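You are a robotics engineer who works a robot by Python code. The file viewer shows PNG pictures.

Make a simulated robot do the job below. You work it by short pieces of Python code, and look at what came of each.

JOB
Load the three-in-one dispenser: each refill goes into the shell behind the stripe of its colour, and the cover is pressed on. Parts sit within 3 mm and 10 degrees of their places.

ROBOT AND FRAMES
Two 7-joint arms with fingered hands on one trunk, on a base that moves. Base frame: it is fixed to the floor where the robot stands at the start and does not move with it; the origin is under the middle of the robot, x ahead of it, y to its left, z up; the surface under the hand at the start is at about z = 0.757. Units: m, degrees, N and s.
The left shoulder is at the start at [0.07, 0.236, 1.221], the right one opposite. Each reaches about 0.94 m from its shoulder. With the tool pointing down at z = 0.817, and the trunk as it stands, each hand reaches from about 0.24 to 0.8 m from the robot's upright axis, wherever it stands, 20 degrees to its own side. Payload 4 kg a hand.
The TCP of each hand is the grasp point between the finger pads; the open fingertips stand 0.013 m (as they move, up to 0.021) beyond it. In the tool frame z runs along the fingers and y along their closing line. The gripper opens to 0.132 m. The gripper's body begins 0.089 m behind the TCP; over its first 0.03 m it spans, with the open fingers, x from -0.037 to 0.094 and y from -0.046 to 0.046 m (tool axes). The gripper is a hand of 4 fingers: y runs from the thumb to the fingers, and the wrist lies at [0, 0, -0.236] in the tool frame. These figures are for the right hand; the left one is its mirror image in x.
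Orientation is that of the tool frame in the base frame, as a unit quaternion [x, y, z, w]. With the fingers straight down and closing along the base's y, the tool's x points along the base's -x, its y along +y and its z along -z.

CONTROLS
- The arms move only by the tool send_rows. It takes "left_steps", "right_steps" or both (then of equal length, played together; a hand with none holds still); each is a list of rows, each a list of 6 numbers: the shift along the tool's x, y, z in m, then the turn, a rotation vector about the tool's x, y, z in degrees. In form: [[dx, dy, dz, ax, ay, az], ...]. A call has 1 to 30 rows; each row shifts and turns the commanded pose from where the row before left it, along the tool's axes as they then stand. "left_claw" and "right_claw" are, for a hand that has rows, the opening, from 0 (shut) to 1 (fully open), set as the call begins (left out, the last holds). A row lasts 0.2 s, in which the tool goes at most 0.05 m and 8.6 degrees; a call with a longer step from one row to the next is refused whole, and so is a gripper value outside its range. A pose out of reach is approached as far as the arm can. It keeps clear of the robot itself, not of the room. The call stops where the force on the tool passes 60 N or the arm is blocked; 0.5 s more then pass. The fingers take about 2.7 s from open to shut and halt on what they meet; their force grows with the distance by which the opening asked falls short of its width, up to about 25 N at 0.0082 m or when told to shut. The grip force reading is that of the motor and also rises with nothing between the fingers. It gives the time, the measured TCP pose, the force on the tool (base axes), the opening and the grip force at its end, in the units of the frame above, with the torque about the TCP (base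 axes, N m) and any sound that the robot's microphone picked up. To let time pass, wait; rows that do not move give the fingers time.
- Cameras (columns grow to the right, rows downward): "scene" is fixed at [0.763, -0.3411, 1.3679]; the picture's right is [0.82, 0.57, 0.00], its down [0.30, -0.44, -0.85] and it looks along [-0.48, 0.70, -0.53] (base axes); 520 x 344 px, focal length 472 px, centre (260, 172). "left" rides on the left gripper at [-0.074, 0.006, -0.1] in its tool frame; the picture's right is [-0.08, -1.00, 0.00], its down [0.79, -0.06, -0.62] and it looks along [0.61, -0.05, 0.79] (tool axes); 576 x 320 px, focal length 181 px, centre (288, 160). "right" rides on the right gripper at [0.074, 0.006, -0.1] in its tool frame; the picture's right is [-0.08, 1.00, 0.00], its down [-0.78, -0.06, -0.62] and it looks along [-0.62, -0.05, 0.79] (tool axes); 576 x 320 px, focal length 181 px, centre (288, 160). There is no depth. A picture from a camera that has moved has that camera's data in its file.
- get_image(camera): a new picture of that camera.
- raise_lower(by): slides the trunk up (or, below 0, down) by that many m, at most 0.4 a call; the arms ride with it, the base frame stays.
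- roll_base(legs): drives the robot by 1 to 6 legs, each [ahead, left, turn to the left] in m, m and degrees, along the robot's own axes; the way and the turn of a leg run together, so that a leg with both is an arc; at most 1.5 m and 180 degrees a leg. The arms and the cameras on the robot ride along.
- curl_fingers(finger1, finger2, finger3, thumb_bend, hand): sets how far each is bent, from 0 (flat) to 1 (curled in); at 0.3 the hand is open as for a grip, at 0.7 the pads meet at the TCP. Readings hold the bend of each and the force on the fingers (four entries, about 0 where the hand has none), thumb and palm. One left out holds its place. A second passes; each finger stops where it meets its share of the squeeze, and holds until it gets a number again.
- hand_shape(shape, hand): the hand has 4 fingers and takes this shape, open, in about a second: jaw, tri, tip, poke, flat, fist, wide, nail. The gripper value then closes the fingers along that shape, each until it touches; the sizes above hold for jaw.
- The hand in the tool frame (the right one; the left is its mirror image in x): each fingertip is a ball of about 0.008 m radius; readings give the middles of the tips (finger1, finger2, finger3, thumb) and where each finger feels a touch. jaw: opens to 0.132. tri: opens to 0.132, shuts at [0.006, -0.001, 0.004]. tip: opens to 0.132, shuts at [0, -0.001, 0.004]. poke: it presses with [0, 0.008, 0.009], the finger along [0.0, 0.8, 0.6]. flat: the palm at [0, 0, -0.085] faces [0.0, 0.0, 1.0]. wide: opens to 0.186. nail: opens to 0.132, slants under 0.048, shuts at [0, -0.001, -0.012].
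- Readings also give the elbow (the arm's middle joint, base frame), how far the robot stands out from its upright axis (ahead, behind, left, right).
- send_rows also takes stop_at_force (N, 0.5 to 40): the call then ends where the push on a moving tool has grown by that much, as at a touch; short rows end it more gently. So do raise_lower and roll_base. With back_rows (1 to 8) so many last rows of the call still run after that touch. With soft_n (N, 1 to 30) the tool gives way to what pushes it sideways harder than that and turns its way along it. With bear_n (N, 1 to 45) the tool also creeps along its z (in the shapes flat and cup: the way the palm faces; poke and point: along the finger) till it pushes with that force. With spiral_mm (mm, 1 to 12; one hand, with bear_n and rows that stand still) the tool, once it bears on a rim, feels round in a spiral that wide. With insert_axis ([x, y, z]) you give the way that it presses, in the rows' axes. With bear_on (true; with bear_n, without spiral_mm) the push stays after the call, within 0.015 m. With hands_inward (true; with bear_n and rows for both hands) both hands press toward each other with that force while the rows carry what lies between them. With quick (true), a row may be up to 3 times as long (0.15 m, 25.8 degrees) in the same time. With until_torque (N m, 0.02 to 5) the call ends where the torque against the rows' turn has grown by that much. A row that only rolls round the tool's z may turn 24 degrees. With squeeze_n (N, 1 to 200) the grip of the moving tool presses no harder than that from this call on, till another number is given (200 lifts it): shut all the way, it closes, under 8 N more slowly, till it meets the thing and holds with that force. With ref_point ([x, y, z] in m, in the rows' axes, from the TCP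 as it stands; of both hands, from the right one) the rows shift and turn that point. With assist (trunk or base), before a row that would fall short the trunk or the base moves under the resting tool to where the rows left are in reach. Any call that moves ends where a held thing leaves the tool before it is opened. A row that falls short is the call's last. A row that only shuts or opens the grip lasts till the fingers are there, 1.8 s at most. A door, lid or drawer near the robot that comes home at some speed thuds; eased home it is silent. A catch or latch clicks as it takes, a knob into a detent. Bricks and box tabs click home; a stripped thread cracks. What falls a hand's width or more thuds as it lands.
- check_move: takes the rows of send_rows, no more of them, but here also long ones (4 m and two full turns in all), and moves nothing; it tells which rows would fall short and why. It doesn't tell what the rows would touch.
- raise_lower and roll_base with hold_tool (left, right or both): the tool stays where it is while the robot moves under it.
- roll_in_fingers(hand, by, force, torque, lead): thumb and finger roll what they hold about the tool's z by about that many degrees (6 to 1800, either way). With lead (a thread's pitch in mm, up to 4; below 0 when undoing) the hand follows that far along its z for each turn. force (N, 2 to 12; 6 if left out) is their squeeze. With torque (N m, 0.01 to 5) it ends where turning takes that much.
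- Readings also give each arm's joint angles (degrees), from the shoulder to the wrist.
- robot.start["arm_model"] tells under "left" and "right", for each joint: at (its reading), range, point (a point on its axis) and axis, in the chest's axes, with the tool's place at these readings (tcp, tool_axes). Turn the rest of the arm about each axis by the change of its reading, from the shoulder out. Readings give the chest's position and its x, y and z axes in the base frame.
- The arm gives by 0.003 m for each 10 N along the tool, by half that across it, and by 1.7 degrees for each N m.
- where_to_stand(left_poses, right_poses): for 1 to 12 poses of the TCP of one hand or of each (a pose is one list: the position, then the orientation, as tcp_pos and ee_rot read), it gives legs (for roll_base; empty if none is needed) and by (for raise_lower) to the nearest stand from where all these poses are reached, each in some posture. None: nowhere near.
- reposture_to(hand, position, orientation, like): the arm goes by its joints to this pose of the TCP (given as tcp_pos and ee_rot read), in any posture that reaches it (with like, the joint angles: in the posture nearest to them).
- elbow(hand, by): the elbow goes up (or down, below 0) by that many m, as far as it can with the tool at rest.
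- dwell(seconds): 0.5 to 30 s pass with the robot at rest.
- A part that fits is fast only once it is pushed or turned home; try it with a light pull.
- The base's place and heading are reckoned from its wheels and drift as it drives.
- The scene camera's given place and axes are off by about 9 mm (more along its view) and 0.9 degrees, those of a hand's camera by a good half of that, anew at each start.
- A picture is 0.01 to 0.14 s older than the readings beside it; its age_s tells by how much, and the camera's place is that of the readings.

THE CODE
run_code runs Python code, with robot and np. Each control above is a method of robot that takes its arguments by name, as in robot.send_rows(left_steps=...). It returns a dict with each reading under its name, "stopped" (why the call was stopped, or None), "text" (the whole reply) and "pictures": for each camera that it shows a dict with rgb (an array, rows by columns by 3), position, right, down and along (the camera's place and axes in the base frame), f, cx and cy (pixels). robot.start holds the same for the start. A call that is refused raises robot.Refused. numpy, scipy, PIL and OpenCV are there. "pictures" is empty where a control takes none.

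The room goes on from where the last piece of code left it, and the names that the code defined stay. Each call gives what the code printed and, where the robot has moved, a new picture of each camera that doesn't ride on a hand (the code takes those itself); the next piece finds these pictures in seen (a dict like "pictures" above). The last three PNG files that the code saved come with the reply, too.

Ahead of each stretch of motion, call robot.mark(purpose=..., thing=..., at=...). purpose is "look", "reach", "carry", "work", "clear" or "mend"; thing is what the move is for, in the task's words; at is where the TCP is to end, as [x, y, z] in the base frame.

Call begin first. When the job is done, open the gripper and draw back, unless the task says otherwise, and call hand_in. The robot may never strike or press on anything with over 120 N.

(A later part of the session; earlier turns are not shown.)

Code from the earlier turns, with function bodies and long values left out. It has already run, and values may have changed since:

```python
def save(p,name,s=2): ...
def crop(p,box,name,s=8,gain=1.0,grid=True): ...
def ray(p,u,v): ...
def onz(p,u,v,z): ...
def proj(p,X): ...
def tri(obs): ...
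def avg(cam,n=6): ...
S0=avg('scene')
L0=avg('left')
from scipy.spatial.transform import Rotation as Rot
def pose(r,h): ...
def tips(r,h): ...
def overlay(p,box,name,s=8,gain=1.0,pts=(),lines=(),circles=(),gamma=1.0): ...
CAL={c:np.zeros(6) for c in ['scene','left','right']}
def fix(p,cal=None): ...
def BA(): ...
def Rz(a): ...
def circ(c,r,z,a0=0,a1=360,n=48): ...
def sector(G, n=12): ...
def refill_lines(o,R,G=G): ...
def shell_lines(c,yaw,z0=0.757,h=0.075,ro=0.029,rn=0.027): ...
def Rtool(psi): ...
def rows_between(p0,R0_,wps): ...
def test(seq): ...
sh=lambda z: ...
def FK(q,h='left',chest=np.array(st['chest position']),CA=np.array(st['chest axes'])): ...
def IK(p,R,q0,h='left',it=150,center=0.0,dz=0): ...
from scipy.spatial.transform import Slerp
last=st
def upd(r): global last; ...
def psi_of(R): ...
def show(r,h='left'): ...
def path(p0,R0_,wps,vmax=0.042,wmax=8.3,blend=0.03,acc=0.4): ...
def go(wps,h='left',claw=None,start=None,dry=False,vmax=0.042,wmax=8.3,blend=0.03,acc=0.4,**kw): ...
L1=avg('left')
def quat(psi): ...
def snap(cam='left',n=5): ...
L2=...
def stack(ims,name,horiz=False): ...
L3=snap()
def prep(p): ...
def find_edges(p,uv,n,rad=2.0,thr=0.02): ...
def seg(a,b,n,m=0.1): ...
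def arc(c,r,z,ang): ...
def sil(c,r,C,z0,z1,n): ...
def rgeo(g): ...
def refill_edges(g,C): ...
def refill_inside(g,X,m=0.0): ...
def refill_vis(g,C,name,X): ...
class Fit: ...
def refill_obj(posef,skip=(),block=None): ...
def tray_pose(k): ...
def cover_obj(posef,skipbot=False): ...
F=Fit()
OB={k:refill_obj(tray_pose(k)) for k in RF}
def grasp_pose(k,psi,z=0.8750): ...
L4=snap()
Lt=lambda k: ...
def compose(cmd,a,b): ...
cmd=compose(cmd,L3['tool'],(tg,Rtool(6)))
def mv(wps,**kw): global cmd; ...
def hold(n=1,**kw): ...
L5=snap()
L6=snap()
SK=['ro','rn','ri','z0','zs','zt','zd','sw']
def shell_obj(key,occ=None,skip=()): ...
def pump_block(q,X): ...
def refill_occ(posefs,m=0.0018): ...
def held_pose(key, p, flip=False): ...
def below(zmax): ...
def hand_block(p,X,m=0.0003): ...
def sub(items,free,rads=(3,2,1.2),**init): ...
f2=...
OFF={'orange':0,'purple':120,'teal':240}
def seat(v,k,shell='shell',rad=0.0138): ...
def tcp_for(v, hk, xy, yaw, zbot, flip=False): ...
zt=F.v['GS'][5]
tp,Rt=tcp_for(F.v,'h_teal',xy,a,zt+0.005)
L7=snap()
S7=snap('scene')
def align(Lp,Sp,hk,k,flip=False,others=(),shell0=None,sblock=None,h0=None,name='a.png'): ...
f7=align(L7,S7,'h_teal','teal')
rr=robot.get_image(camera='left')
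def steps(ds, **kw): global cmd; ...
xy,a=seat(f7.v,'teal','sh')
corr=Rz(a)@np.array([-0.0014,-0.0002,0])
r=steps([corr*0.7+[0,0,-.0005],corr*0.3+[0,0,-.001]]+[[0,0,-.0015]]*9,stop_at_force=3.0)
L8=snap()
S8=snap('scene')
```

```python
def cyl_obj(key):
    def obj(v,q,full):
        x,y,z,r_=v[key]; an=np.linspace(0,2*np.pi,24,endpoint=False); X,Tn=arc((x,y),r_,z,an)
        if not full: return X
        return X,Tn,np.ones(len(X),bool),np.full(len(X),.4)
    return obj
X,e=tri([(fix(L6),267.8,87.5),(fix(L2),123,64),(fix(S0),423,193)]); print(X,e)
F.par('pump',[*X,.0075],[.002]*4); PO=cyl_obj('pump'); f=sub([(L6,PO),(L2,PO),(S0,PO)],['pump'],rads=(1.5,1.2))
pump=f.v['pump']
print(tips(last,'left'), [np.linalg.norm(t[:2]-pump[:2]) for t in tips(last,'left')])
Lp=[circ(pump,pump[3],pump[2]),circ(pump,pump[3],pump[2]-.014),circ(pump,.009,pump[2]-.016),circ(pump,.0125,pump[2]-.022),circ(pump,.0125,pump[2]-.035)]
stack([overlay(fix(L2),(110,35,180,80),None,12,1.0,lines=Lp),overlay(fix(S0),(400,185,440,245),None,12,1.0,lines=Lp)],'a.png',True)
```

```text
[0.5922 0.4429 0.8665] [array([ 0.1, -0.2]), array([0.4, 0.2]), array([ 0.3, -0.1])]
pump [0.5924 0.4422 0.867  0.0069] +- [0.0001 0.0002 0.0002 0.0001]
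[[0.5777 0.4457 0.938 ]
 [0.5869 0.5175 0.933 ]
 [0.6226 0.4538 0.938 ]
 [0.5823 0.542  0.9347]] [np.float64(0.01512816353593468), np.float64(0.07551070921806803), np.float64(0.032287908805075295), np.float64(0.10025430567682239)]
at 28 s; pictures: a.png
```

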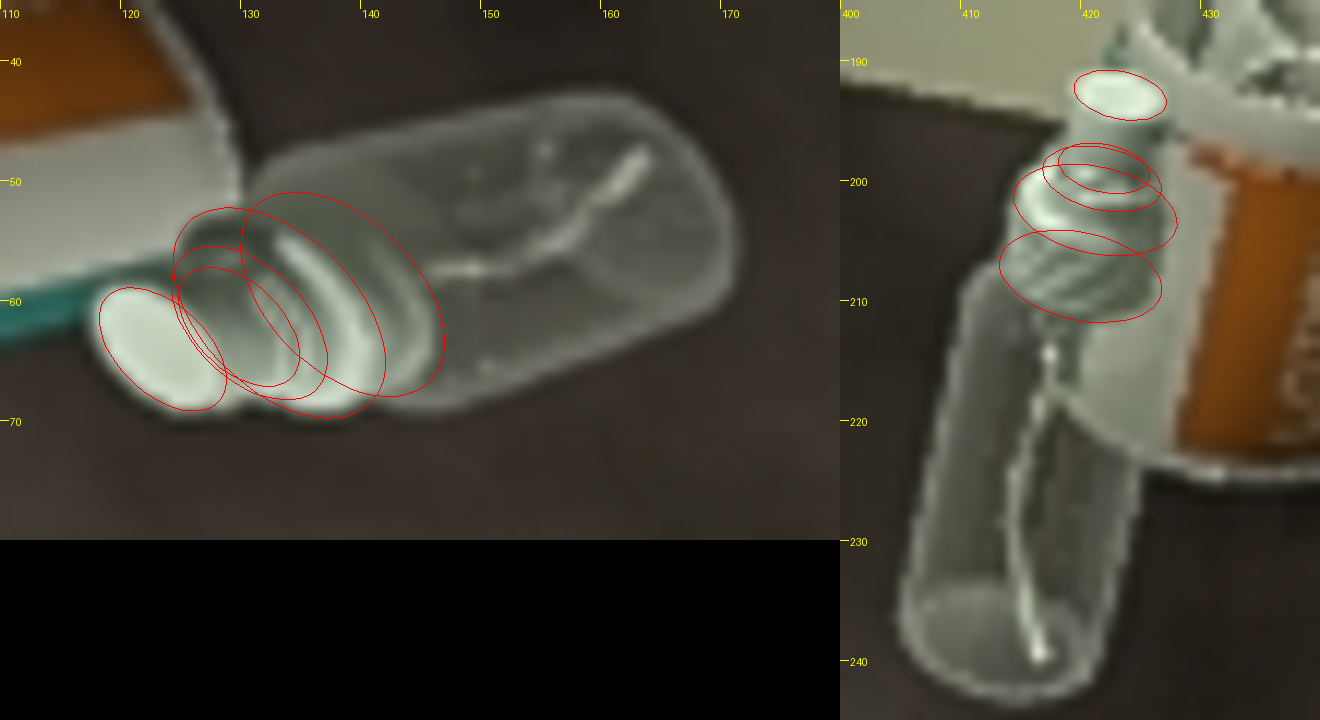

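```python
z=pose(last,'left')[0][2]; D=z-0.8755
n=11; big=(D-0.009)/n
r=steps([[0,0,-big]]*n+[[0,0,-.0015]]*6,stop_at_force=3.0)
print(r.get('left_touch'),r['left_fingertips']); print(tips(last,'left'))
L9=snap(); L9['id']='L9'; S9=snap('scene'); S9['id']='S9'
stack([overlay(fix(L9),(250,55,345,175),None,8,1.3),overlay(fix(S9),(400,140,470,260),None,8,1.2)],'a.png',True)
```

```text
t 31.6 stopped None | tcp [0.5852 0.5259 0.8746] psi -169.0 z [ 0.0031 -0.0319 -0.9995] | F [0.0, -0.7, -0.9] T [0.01, -0.02, 0.01] | w 0.0097 gf 13.5 q [93.0, 49.6, -124.7, 56.1, -62.4, 20.7, 21.7]
[None, [0.0017, 0.0057, 0.0039], None, [0.0018, -0.0091, 0.0032]] [[-0.0225, 0.0775, 0.0042], [0.0001, 0.0099, 0.0052], [0.023, 0.0789, 0.0046], [0.0002, -0.0149, 0.0027]]
[[0.5779 0.4454 0.8729]
 [0.5872 0.516  0.8697]
 [0.6229 0.4527 0.8724]
 [0.5826 0.5405 0.8714]]
at 32 s; pictures: scene, a.png
```

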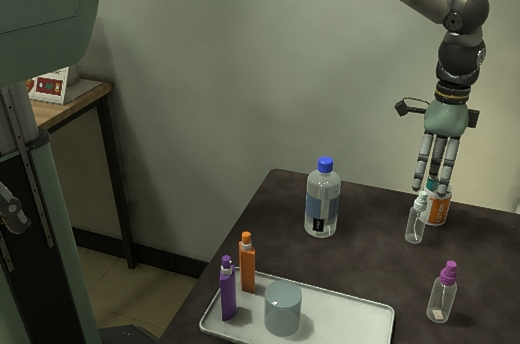

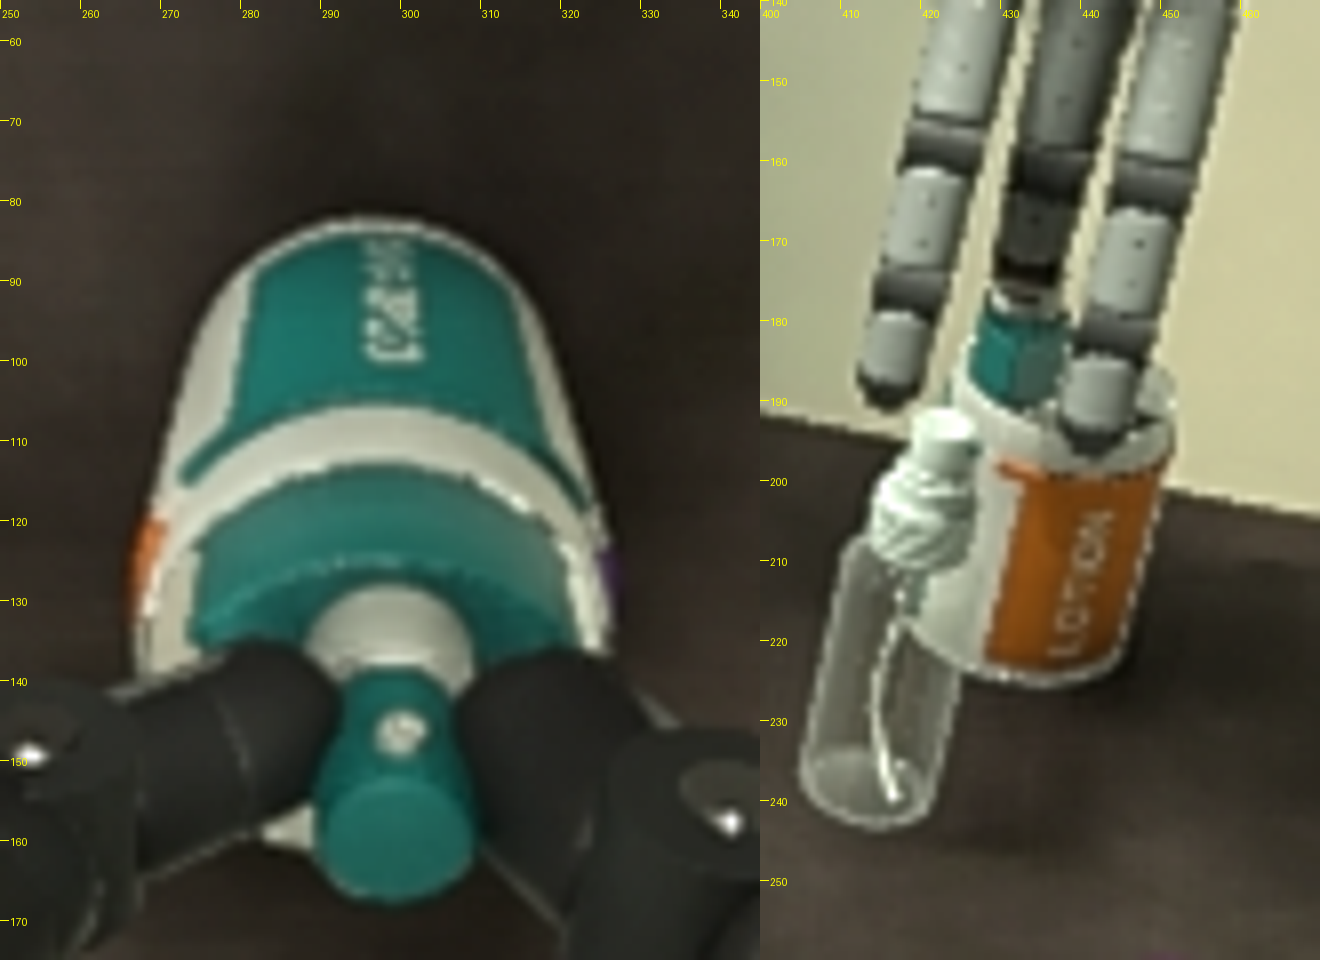

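```python
# tool pose from each picture's own camera data, so that held things and camera share one reading
def mount(p):
    tp,R=p['tool']; M=np.stack([p['right'],p['down'],p['along']],1); return R.T@(p['position']-tp),R.T@M
ms=[mount(p) for p in (L0,L1,L2,L3,L4,L5,L6,L7,L8,L9)]
print(np.array([m[0] for m in ms])*1000)
MP=np.median([m[0] for m in ms],0); MR=Rot.from_matrix([m[1] for m in ms]).mean().as_matrix()
def retool(p):
    M=np.stack([p['right'],p['down'],p['along']],1); U,_,Vt=np.linalg.svd(M); R=U@Vt@MR.T; p['tool']=(p['position']-R@MP,R)
NID=[10]
def snap(cam='left',n=5):
    p=avg(cam,n); p['cam']=cam; NID[0]+=1; p['id']=cam[0].upper()+str(NID[0])
    if cam=='left': p['tips']=np.array(last['left_fingertips']); retool(p)
    return p
p_now=cmd[0].copy()
psi_o=250.0; Ro=Rtool(psi_o); tg=np.array([*F.v['orange'][:2],0.8745])+Ro[:,1]*0.001
wp=[(p_now+[0,0,0.06],cmd[1]),((0.555,0.465,0.985),200),((0.43,0.195,0.975),243),(tg+[0,0,0.05],psi_o),(tg,psi_o)]
ps=mv(wp,dry=True,vmax=0.035,blend=0.025)
print([(*np.round(p,3).tolist(),round(psi_of(R))) for p,R in ps])
```

```text
[[ -72.5147    5.6604  -98.6689]
 [ -73.3111    5.9504 -100.7717]
 [ -73.6771    7.0946 -100.9785]
 [ -72.5762    7.5916  -99.1672]
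 [ -74.1435    6.6247 -100.9954]
 [ -72.0478    6.7515 -100.287 ]
 [ -72.8523    3.9111  -99.1   ]
 [ -74.2732    5.2881  -99.9545]
 [ -73.0727    4.846   -97.9712]
 [ -73.3909    4.9345  -99.4682]]
18 rows; every row is in reach
left fingertips at the last pose, as now bent (base frame): [[0.47, 0.089, 0.869], [0.414, 0.134, 0.868], [0.485, 0.133, 0.869], [0.39, 0.143, 0.87]]
[(0.585, 0.527, 0.889, -169), (0.585, 0.526, 0.917, -169), (0.579, 0.514, 0.945, -167), (0.567, 0.489, 0.966, -163), (0.554, 0.462, 0.982, -160), (0.54, 0.432, 0.984, -155), (0.525, 0.4, 0.983, -150), (0.51, 0.368, 0.981, -145), (0.496, 0.337, 0.98, -140), (0.481, 0.305, 0.979, -135), (0.466, 0.273, 0.978, -129), (0.452, 0.242, 0.977, -124), (0.437, 0.21, 0.975, -119), (0.424, 0.182, 0.963, -115), (0.413, 0.158, 0.941, -112), (0.405, 0.141, 0.915, -110), (0.404, 0.139, 0.888, -110), (0.404, 0.139, 0.874, -110)]
at 32 s; pictures: scene
```

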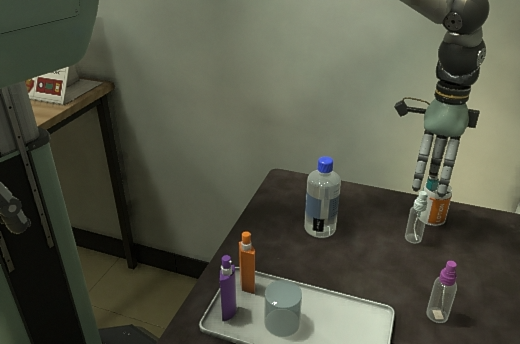

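```python
robot.mark(purpose='clear',thing='teal refill',at=[float(x) for x in p_now+[0,0,0.06]])
r=hold(1,left_claw=0.27); print(r['left_fingertips'])
robot.mark(purpose='reach',thing='orange refill',at=[float(x) for x in tg])
wp=[(p_now+[0,0,0.06],cmd[1]),((0.555,0.465,0.985),200),((0.43,0.195,0.98),243),(tg+[0,0,0.065],psi_o),(tg,psi_o)]
r=mv(wp,vmax=0.033,blend=0.025,acc=0.3); print(r['left_fingertips'])
La=snap(); Sa=snap('scene')
def head_in_tool(Lp,k,others=()):
    f=Fit(); f.v={a:x.copy() for a,x in F.v.items()}; f.prior=dict(F.prior); f.par(k,F.v[k],[.002,.002,1.]); f.par('ztop',F.v['ztop'],[.0005])
    f.items=[(Lp,OB[k])]; f.solve(free=[k,'ztop'],rads=(3,1.8,1.2)); tp,R=Lp['tool']
    h=(np.array([*f.v[k][:2],f.v['ztop'][0]-0.0105])-tp)@R; print('head in tool mm',h*1e3); return f,h
f,h=head_in_tool(La,'orange')
stack([f.draw(La,box=(240,75,355,190),sc=8,gain=1.3),overlay(fix(Sa),(400,160,470,240),None,10,1.2)],'a.png',True)
```

```text
t 33.1 stopped None | tcp [0.585  0.5254 0.8744] psi -169.0 z [ 0.0031 -0.0319 -0.9995] | F [0.5, 0.2, 0.9] T [0.02, 0.01, 0.02] | w 0.0366 gf 0.1 q [93.0, 49.6, -124.7, 56.2, -62.4, 20.6, 21.8]
[[-0.0229, 0.1002, -0.0115], [0.0, 0.0249, 0.0053], [0.0226, 0.1005, -0.0114], [-0.0001, -0.0268, 0.0037]]
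t 38.4 stopped None | tcp [0.4029 0.1366 0.8736] psi -110.0 z [ 0.0016  0.0011 -1.    ] | F [0.4, -0.7, -0.1] T [-0.02, -0.02, 0.01] | w 0.0366 gf 0.0 q [93.3, 31.0, -118.2, 119.3, -65.3, -10.3, 155.5]
[[-0.0231, 0.1024, -0.0121], [0.0, 0.0249, 0.0053], [0.023, 0.1011, -0.0123], [-0.0001, -0.0268, 0.0037]]
orange [ 0.404   0.1392 75.1604] +- [0.0001 0.0002 0.3092]
ztop [0.8805] +- [0.0003]
head in tool mm [ 2.2509 -0.0703  2.9372]
at 38 s; pictures: scene, a.png
```

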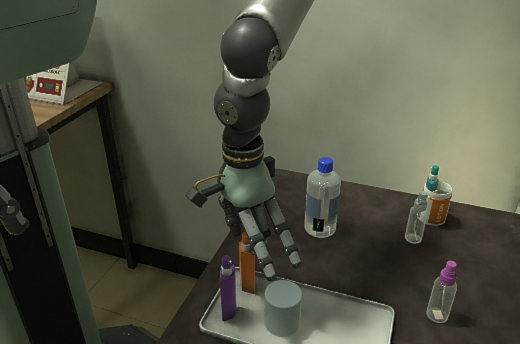

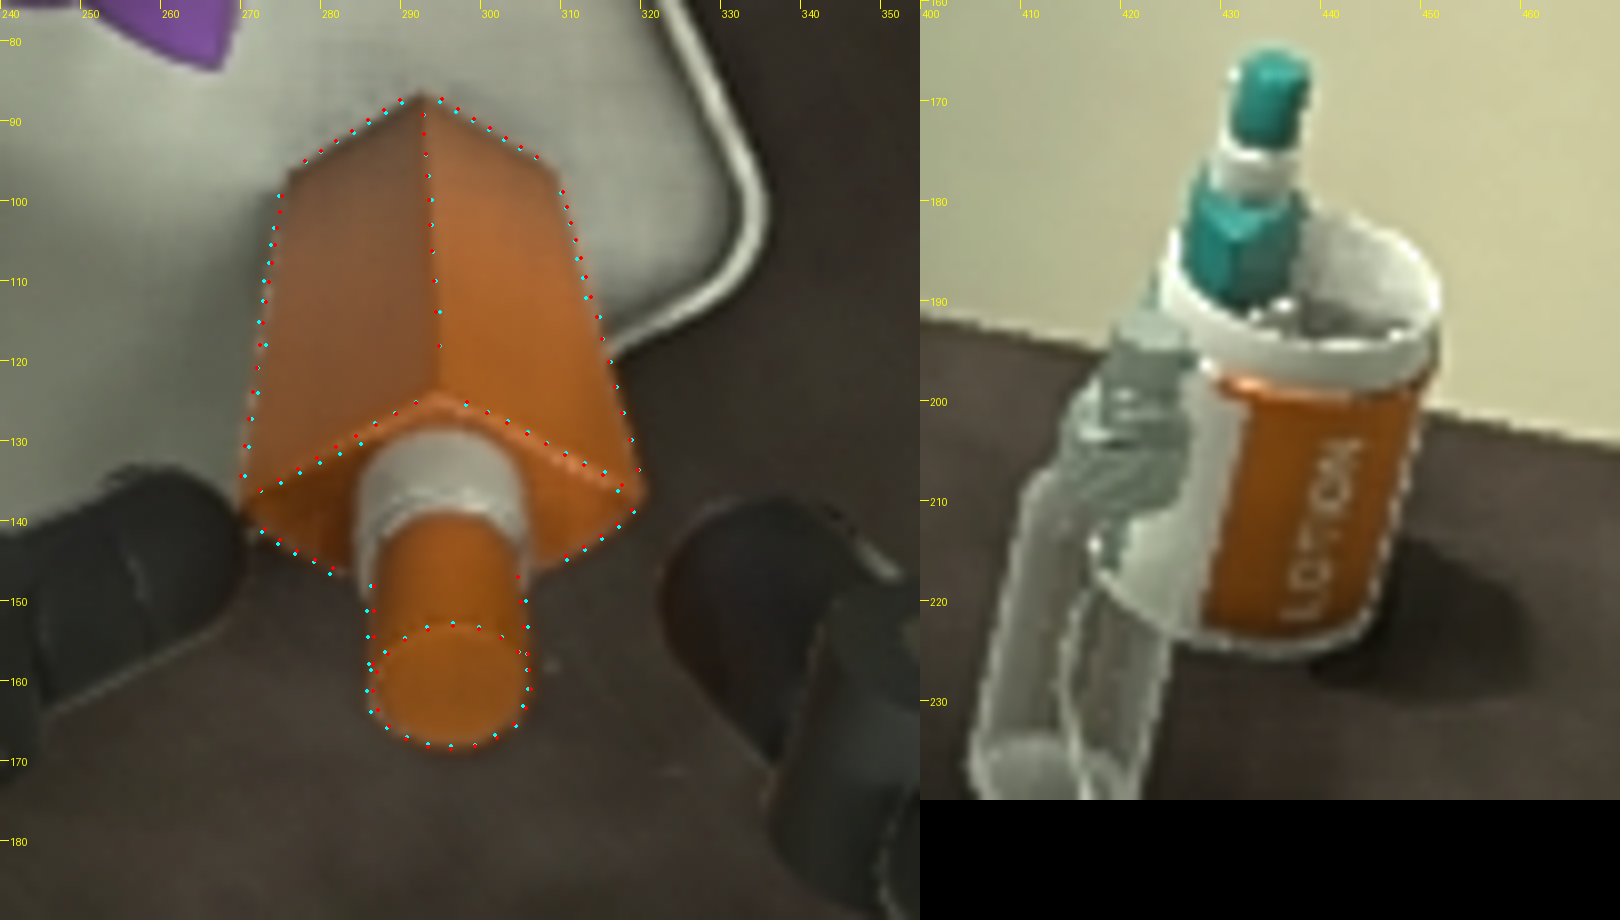

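```python
def pinch(h):
    global cmd
    d=np.array([h[0]-0.0003,h[1]+0.0018,h[2]-0.0038])
    r=upd(robot.send_rows(left_steps=[[float(x) for x in d]+[0,0,0]]+[[0]*6]*6,left_claw=0.0,squeeze_n=14)); show(r); cmd=(cmd[0]+cmd[1]@d,cmd[1])
    print(r['left_fingertips'],r['left_finger forces'],r.get('left_touch')); return r
r=pinch(h)
Lb=snap(); overlay(fix(Lb),(240,75,355,190),'a.png',8,1.3)
def held_fit(Lp,hk,h0,flip,items=(),skip=()):
    F.par(hk,h0,[.002,.002,.0008,3,3,6]); hp=held_pose(hk,Lp,flip); O=refill_obj(hp,skip=skip)
    f=sub([(Lp,O)]+list(items),[hk],rads=(4,2.5,1.5,1.2)); F.v[hk]=f.v[hk].copy(); return f
f=held_fit(Lb,'h_orange',[-.0005,-.002,-.0038,0,0,5],True); f.draw(Lb,box=(240,75,355,190),sc=8,gain=1.3).save('a.png')
```

```text
t 40.3 stopped None | tcp [0.4068 0.1392 0.8747] psi -110.0 z [ 0.0016  0.0011 -1.    ] | F [-0.5, -0.4, -0.5] T [0.01, 0.03, -0.02] | w 0.0117 gf 13.9 q [93.3, 31.2, -118.1, 118.8, -65.3, -10.0, 154.9]
[[-0.0231, 0.0971, -0.0084], [-0.0004, 0.0114, 0.0034], [0.0234, 0.0973, -0.0077], [0.0003, -0.0154, 0.0035]] [0.1, 10.6, 0.0, 0.0, 10.6, 0.1] [None, [0.0002, 0.0059, 0.0043], None, [-0.0002, -0.008, 0.0028]]
h_orange [-0.0009 -0.0016 -0.0034 -0.6223 -0.7161  8.3436] +- [0.0003 0.0001 0.0004 0.0694 0.1687 0.3246]
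at 40 s; pictures: scene, a.png
```

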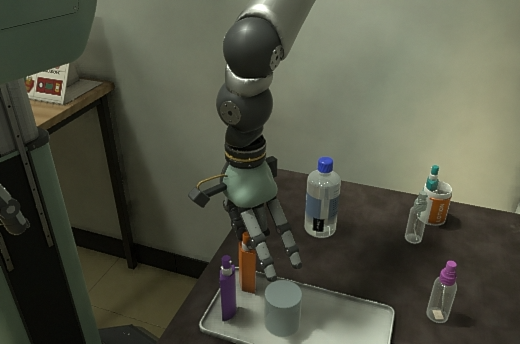

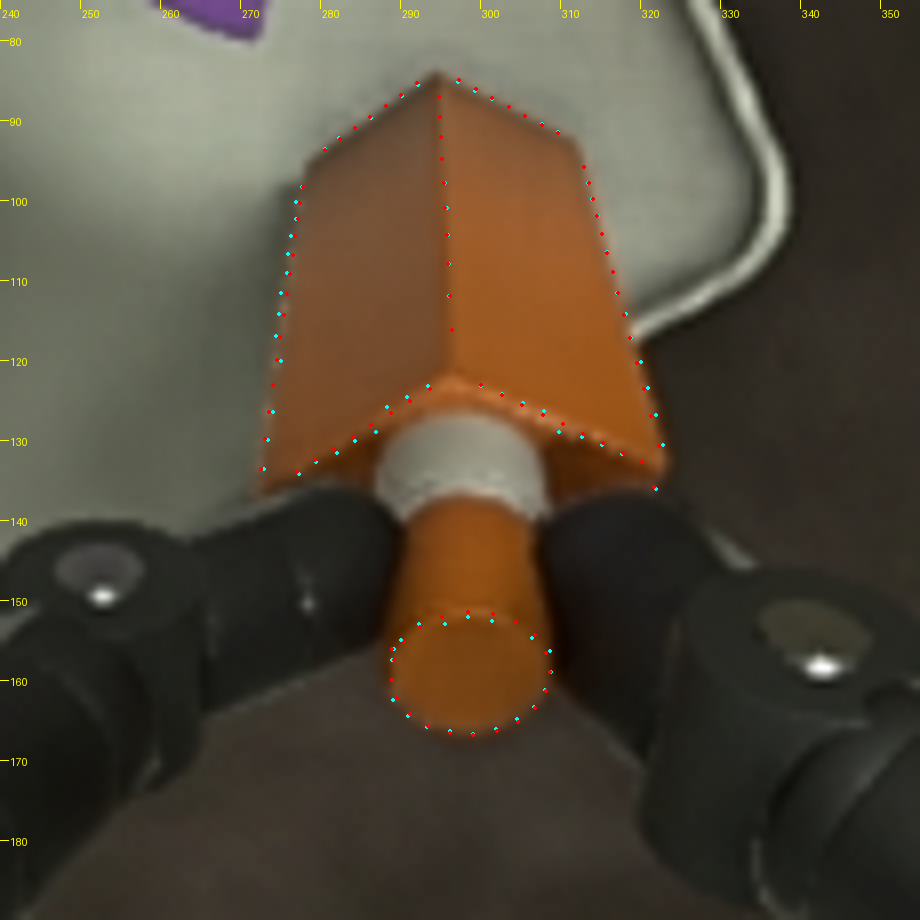

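```python
shell_est=(F.v['shell']+f7.v['sh'])/2; print(shell_est)
F.v['shell']=shell_est
xy,a=seat(F.v,'orange'); zt=F.v['GS'][5]
away=np.array([np.cos(np.radians(a+30)),np.sin(np.radians(a+30))])
tp,Rt=tcp_for(F.v,'h_orange',xy+0.0015*away,a,zt+0.006,True); print(xy,a,tp,psi_of(Rt),Rt[:,2])
p_now=cmd[0].copy()
wp=[(p_now+[0,0,0.05],250),((0.445,0.20,0.995),222),((0.585,0.44,1.018),148),(tp+[0.002,-0.002,0.06],Rt),(tp,Rt)]
ps=mv(wp,dry=True,vmax=0.03,blend=0.02,acc=0.3)
print([(*np.round(p,3).tolist(),round(psi_of(R))) for p,R in ps])
```

```text
[  0.5991   0.5325 -48.0134]
[0.6083 0.5222] -48.01341553716129 [0.6079 0.5217 0.9532] 123.64659769265425 [-0.0009 -0.0165 -0.9999]
22 rows; every row is in reach
left fingertips at the last pose, as now bent (base frame): [[0.514, 0.486, 0.961], [0.598, 0.515, 0.948], [0.539, 0.448, 0.962], [0.62, 0.529, 0.949]]
[(0.406, 0.14, 0.884, -110), (0.406, 0.14, 0.902, -110), (0.409, 0.144, 0.926, -111), (0.419, 0.159, 0.948, -119), (0.43, 0.177, 0.968, -127), (0.441, 0.195, 0.988, -135), (0.455, 0.217, 0.997, -143), (0.47, 0.243, 0.999, -151), (0.485, 0.268, 1.002, -159), (0.499, 0.293, 1.004, -167), (0.514, 0.319, 1.006, -175), (0.529, 0.344, 1.009, 178), (0.544, 0.369, 1.011, 170), (0.559, 0.395, 1.014, 162), (0.573, 0.42, 1.016, 154), (0.586, 0.446, 1.017, 146), (0.595, 0.473, 1.016, 138), (0.604, 0.499, 1.014, 130), (0.609, 0.518, 1.004, 124), (0.609, 0.521, 0.98, 124), (0.608, 0.521, 0.962, 124), (0.608, 0.522, 0.953, 124)]
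at 40 s; pictures: scene
```

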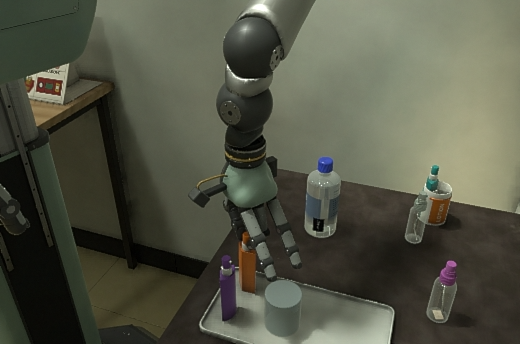

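```python
def carry(wp,tp,Rt,slow=0.035,nslow=6,**kw):
    global cmd
    wps=[(w[0],Rtool(w[1]) if np.isscalar(w[1]) else w[1]) for w in wp]+[(tp+[0,0,slow],Rt)]
    ps=path(*cmd,wps,0.03,8.3,0.02,0.33)
    w=np.linspace(1.3,0.7,nslow); zs=slow*(1-np.cumsum(w)/w.sum()); ps+=[(tp+[0,0,z],Rt) for z in zs]
    rows=rows_between(*cmd,ps); print(len(rows),'rows')
    for i in range(0,len(rows),30):
        r=upd(robot.send_rows(left_steps=rows[i:i+30],**kw))
        if r['stopped']: break
    show(r); cmd=pose(r,'left') if r['stopped'] else (tp.copy(),Rt); return r
robot.mark(purpose='carry',thing='orange refill',at=[float(tp[0]),float(tp[1]),0.873])
r=carry(wp[:-1],tp,Rt); print(r['left_fingertips'],r.get('left_touch'))
Lc=snap(); Sc=snap('scene')
def seated(k,sh='sh',key=None):
    def f(v):
        xy,a=seat(v,k,sh); d=v[key] if key and key in v else np.zeros(4)
        return np.array([*(xy+d[:2]),0.8795+d[2]]),Rz(a+d[3])
    return f
fc=align(Lc,Sc,'h_orange','orange',True,[seated('teal')])
overlay(fix(Lc),(250,55,345,175),'b.png',9,1.3)
```

```text
27 rows
t 46.8 stopped None | tcp [0.6073 0.5222 0.9532] psi 123.5 z [-0.0015 -0.0196 -0.9998] | F [-0.2, 0.0, 0.3] T [-0.02, 0.0, 0.01] | w 0.0116 gf 13.6 q [103.0, 45.6, -131.3, 54.2, -68.0, 26.8, -46.1]
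[[-0.023, 0.0895, -0.0023], [-0.0004, 0.0114, 0.0034], [0.0232, 0.0885, -0.0027], [-0.0006, -0.0138, 0.0034]] [None, [-0.0003, 0.006, 0.0035], None, [-0.0003, -0.0068, 0.0031]]
sh [  0.5995   0.5313 -47.841 ] +- [0.0001 0.0001 0.3929]
h_orange [-0.0011 -0.001  -0.0033 -1.6091 -1.9307  9.1097] +- [0.0002 0.0001 0.0002 0.0769 0.1572 0.2696]
foot z over rim 5.6 mm; radial err -2.86, tangential err 2.85 mm; yaw err 0.55; tilt [ 0.9598 -0.9085] scene slack [-0.0001  0.0006 -0.    ]
at 47 s; pictures: scene, a.png, b.png
```

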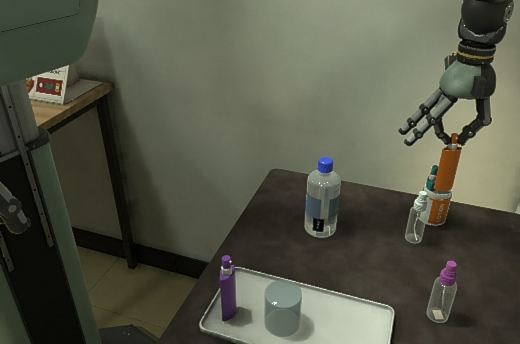

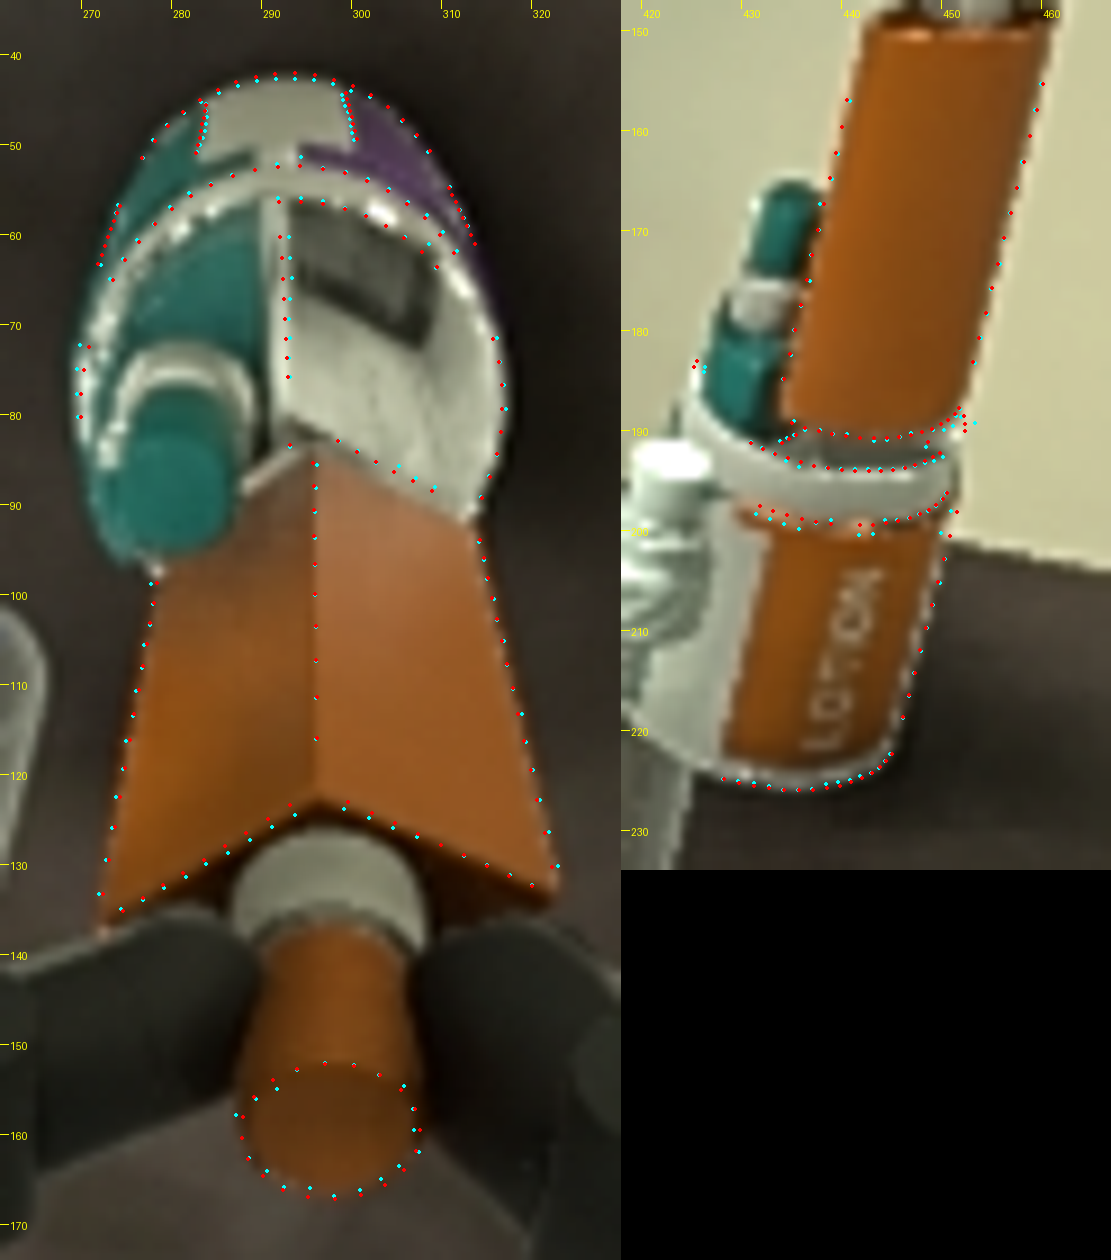

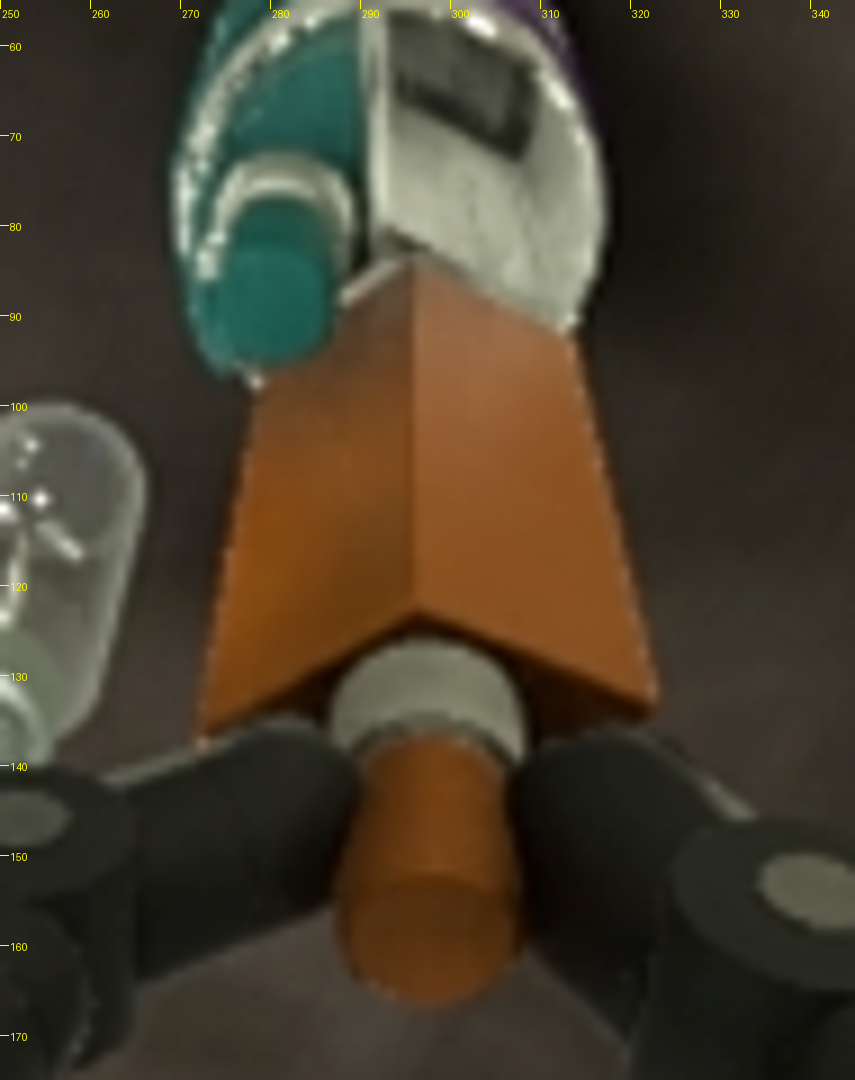

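```python
def chroma_view(p):
    if 'chr' not in p:
        a=p['rgb'].astype(float); m=a.mean(-1,keepdims=True); w=np.array([1.02,1.03,0.95]); c=(a-m*w)*2+128
        p['chr']={'rgb':c}
    return p['chr']
def measure(s,rad):
    s.M=[]
    for p,obj in s.items:
        q=s.cam(p); X,Tn,vis,sg=obj(s.v,q,True); vis=vis&~hand_block(p,X)
        uv=proj(q,X); t=proj(q,X+Tn*1e-4)-uv; t/=np.linalg.norm(t,axis=1)[:,None]+1e-12; n=np.stack([-t[:,1],t[:,0]],1)
        off,ok,g1=find_edges(p,uv,n,rad); ch=np.isclose(sg,0.7)
        if ch.any() and p['cam']=='left':
            o2,k2,g2=find_edges(chroma_view(p),uv,n,rad); off=np.where(ch,o2,off); ok=np.where(ch,k2,ok); g1=np.where(ch,g2,g1); sg=np.where(ch,0.35,sg)
        ok&=vis; dens=np.r_[1,np.clip(np.linalg.norm(np.diff(uv,axis=0),axis=1)/2.0,0.05,1)]
        s.M.append((p,obj,ok,(uv+off[:,None]*n)[ok],n[ok],(np.sqrt(dens)*np.clip(g1/0.08,0.2,1)/(sg*(1.5 if p['cam']=='right' else 1)))[ok]))
Fit.measure=measure
fb=sub([(Lb,refill_obj(held_pose('h_orange',Lb,True)))],['h_orange'],rads=(2,1.5))
fc=align(Lc,Sc,'h_orange','orange',True,[seated('teal')],h0=fb.v['h_orange']+[0,.0005,0,-.8,0,0])
box=(268,74,322,104)
ims=[overlay(Lb,box,None,16,1.3),overlay(Lc,box,None,16,1.3),overlay({**Lc,'rgb':np.clip(chroma_view(Lc)['rgb'],0,255)},box,None,16,1.0)]
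stack(ims,'b.png')
```

```text
h_orange [-0.001  -0.0016 -0.0035 -0.6544 -0.5918  8.5259] +- [0.0002 0.0001 0.0004 0.0682 0.1239 0.3061]
sh [  0.5996   0.5313 -48.0011] +- [0.0001 0.0001 0.2858]
h_orange [-0.0008 -0.001  -0.0028 -1.6473 -0.8801  9.2694] +- [0.0002 0.0001 0.0002 0.08   0.1267 0.2847]
foot z over rim 6.0 mm; radial err -1.22, tangential err 2.80 mm; yaw err 0.87; tilt [-0.0849 -0.8723] scene slack [ 0.0003  0.0007 -0.    ]
at 47 s; pictures: a.png, b.png
```

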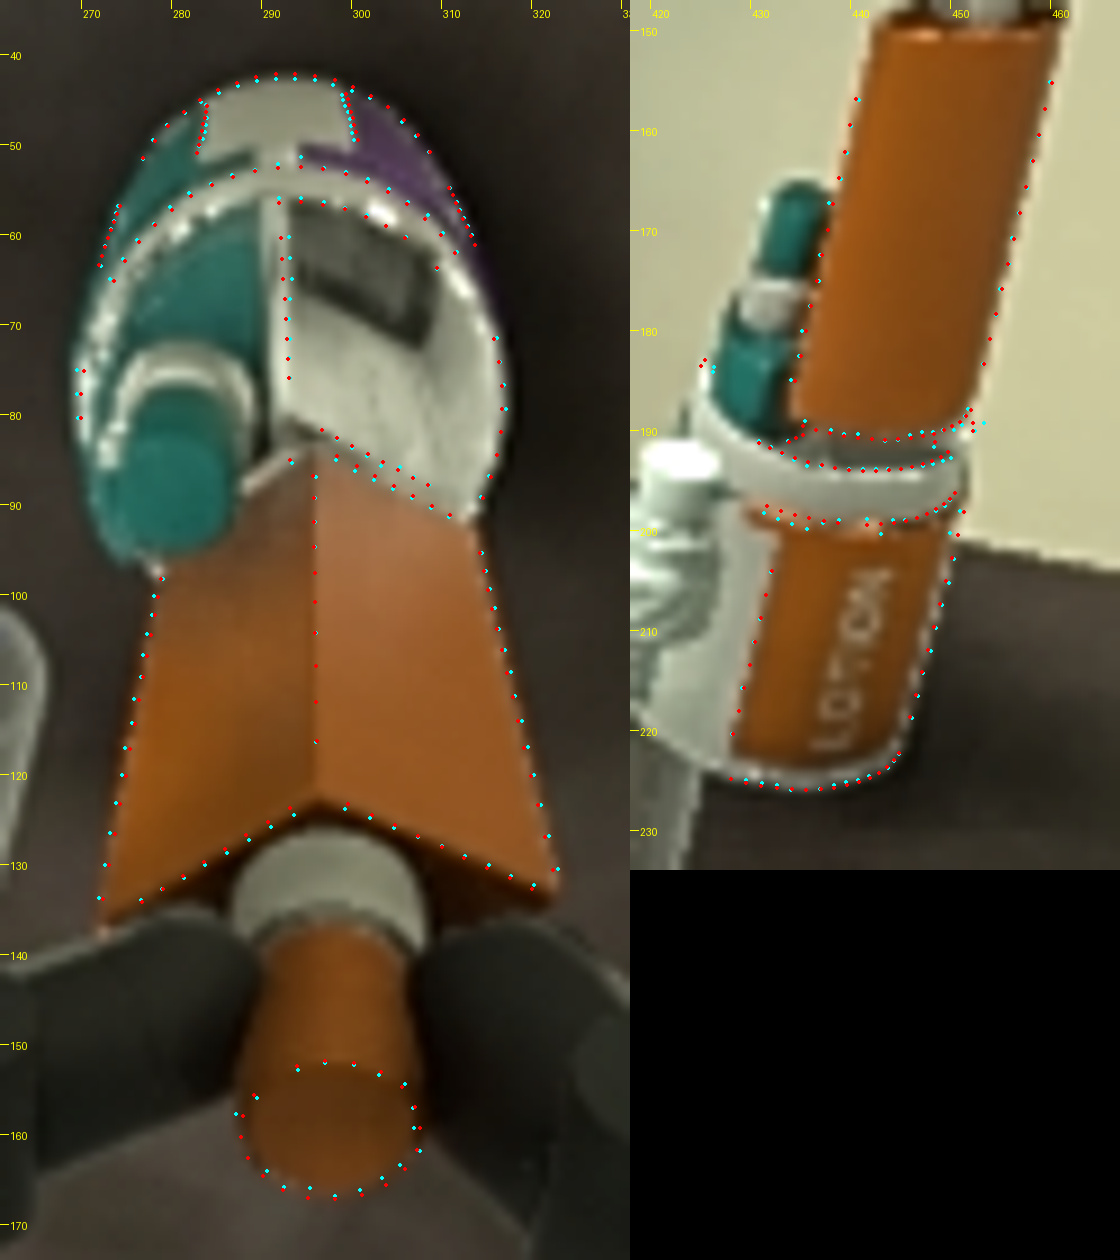

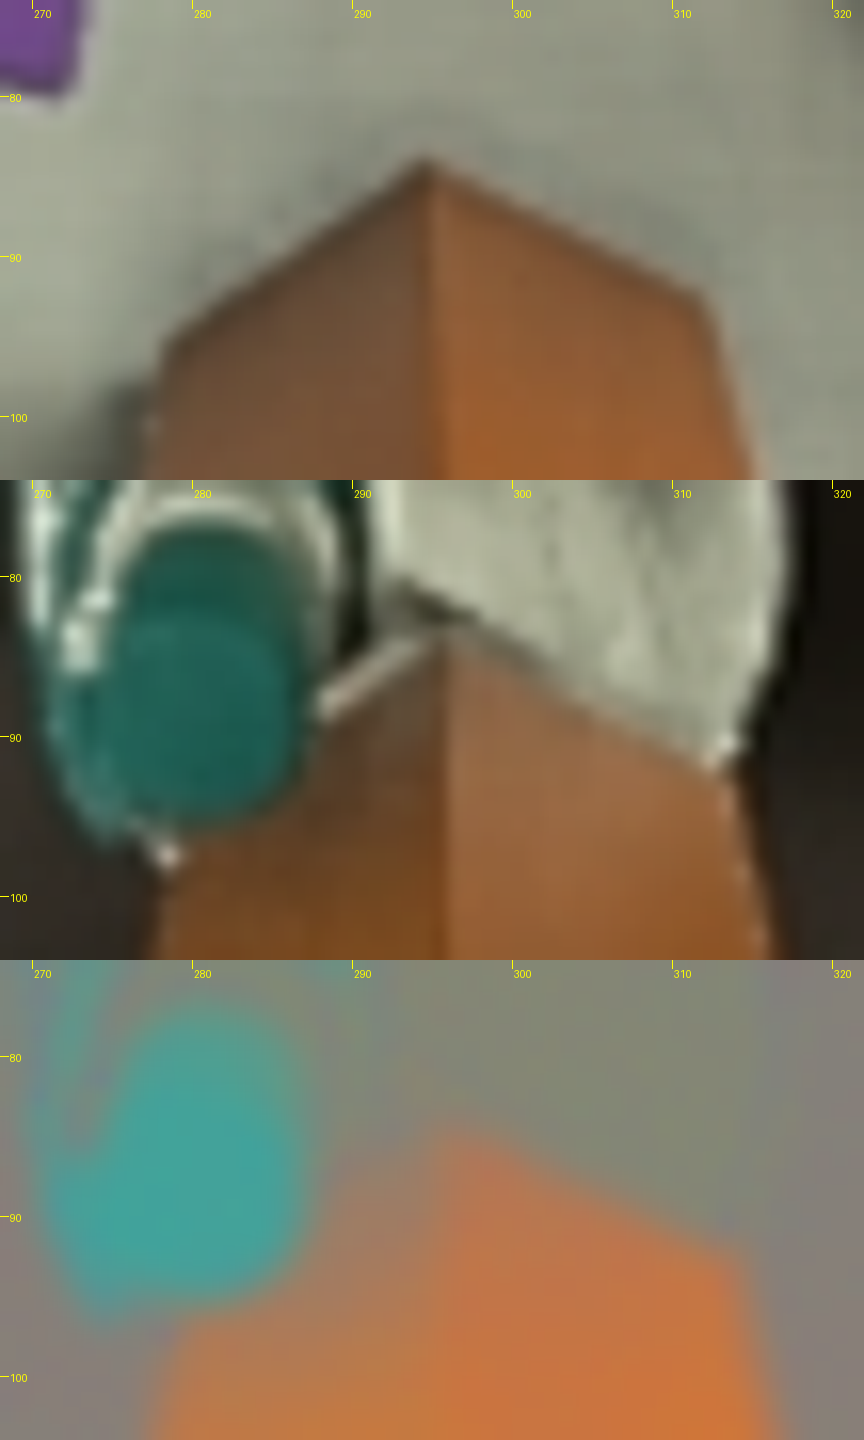

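```python
def correct(f,Lp,hk,k,flip,zfoot,n=3,rad=0.0138):
    global cmd
    xy,a=seat(f.v,k,'sh',rad); tgt=tcp_for(f.v,hk,xy,a,zfoot,flip); new=compose(cmd,Lp['tool'],tgt)
    sl=Slerp([0,1],Rot.from_matrix([cmd[1],new[1]])); ss=np.linspace(0,1,n+1)[1:]
    ps=[(cmd[0]+(new[0]-cmd[0])*s_,sl(s_).as_matrix()) for s_ in ss]
    r=upd(robot.send_rows(left_steps=rows_between(*cmd,ps),stop_at_force=3.0)); show(r); cmd=pose(r,'left') if r['stopped'] else new; return r
# dividers with thickness
_so=shell_obj
def shell_obj(key,occ=None,skip=()):
    base=_so(key,occ,skip=tuple(skip)+('div',))
    def obj(v,q,full):
        g=dict(zip(SK,v['GS'])); c=v[key][:2]; C=q['position']; E=[]
        for k in range(3):
            a=np.radians(v[key][2]+60+120*k); u=np.array([np.cos(a),np.sin(a)]); n=np.array([-u[1],u[0]])
            for s_ in (-1,1): E.append(seg([*(c+s_*n*0.0009),g['zd']],[*(c+g['ri']*u+s_*n*0.0009),g['zd']],8,0.18))
        Y=np.vstack([e[0] for e in E])
        if not full: return np.vstack([base(v,q,False),Y])
        X,Tn,vis,sg=base(v,q,True); Z=Y+(C-Y)*((g['zt']-Y[:,2])/(C[2]-Y[:,2]))[:,None]; vv=(np.linalg.norm(Z[:,:2]-c,axis=1)<g['ri']-0.003)&(q['cam']=='left')
        if occ: vv&=~occ(v,q,Y)
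        return np.vstack([X,Y]),np.vstack([Tn]+[e[1] for e in E]),np.r_[vis,vv],np.r_[sg,np.full(len(Y),.6)]
    return obj
fc=align(Lc,Sc,'h_orange','orange',True,[seated('teal')],h0=fc.v['h_orange'])
r=correct(fc,Lc,'h_orange','orange',True,zt+0.003)
Ld=snap(); Sd=snap('scene')
fd=align(Ld,Sd,'h_orange','orange',True,[seated('teal')],h0=fc.v['h_orange'])
overlay(Ld,(262,50,322,104),'b.png',16,1.3)
```

```text
sh [  0.5995   0.5313 -47.8665] +- [0.0001 0.0001 0.2799]
h_orange [-0.0006 -0.001  -0.0024 -1.6668 -0.7758  9.3056] +- [0.0002 0.0001 0.0002 0.0763 0.1188 0.2795]
foot z over rim 6.4 mm; radial err -1.26, tangential err 2.85 mm; yaw err 0.77; tilt [-0.1917 -0.8842] scene slack [ 0.0002  0.0006 -0.    ]
t 47.8 stopped None | tcp [0.6081 0.5193 0.9506] psi 123.1 z [-0.0098 -0.0265 -0.9996] | F [-0.6, 0.4, -1.1] T [-0.01, 0.0, 0.05] | w 0.0116 gf 13.6 q [102.3, 44.8, -131.5, 53.1, -68.0, 27.7, -46.7]
sh [  0.6002   0.532  -48.1623] +- [0.0001 0.0001 0.2727]
h_orange [-0.0004 -0.001  -0.0021 -1.5983 -0.7555  9.0676] +- [0.0002 0.0001 0.0002 0.0758 0.1295 0.2771]
foot z over rim 2.0 mm; radial err 1.20, tangential err -0.12 mm; yaw err 0.33; tilt [-0.096  -0.3105] scene slack [ 0.001   0.0005 -0.0001]
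at 48 s; pictures: scene, a.png, b.png
```

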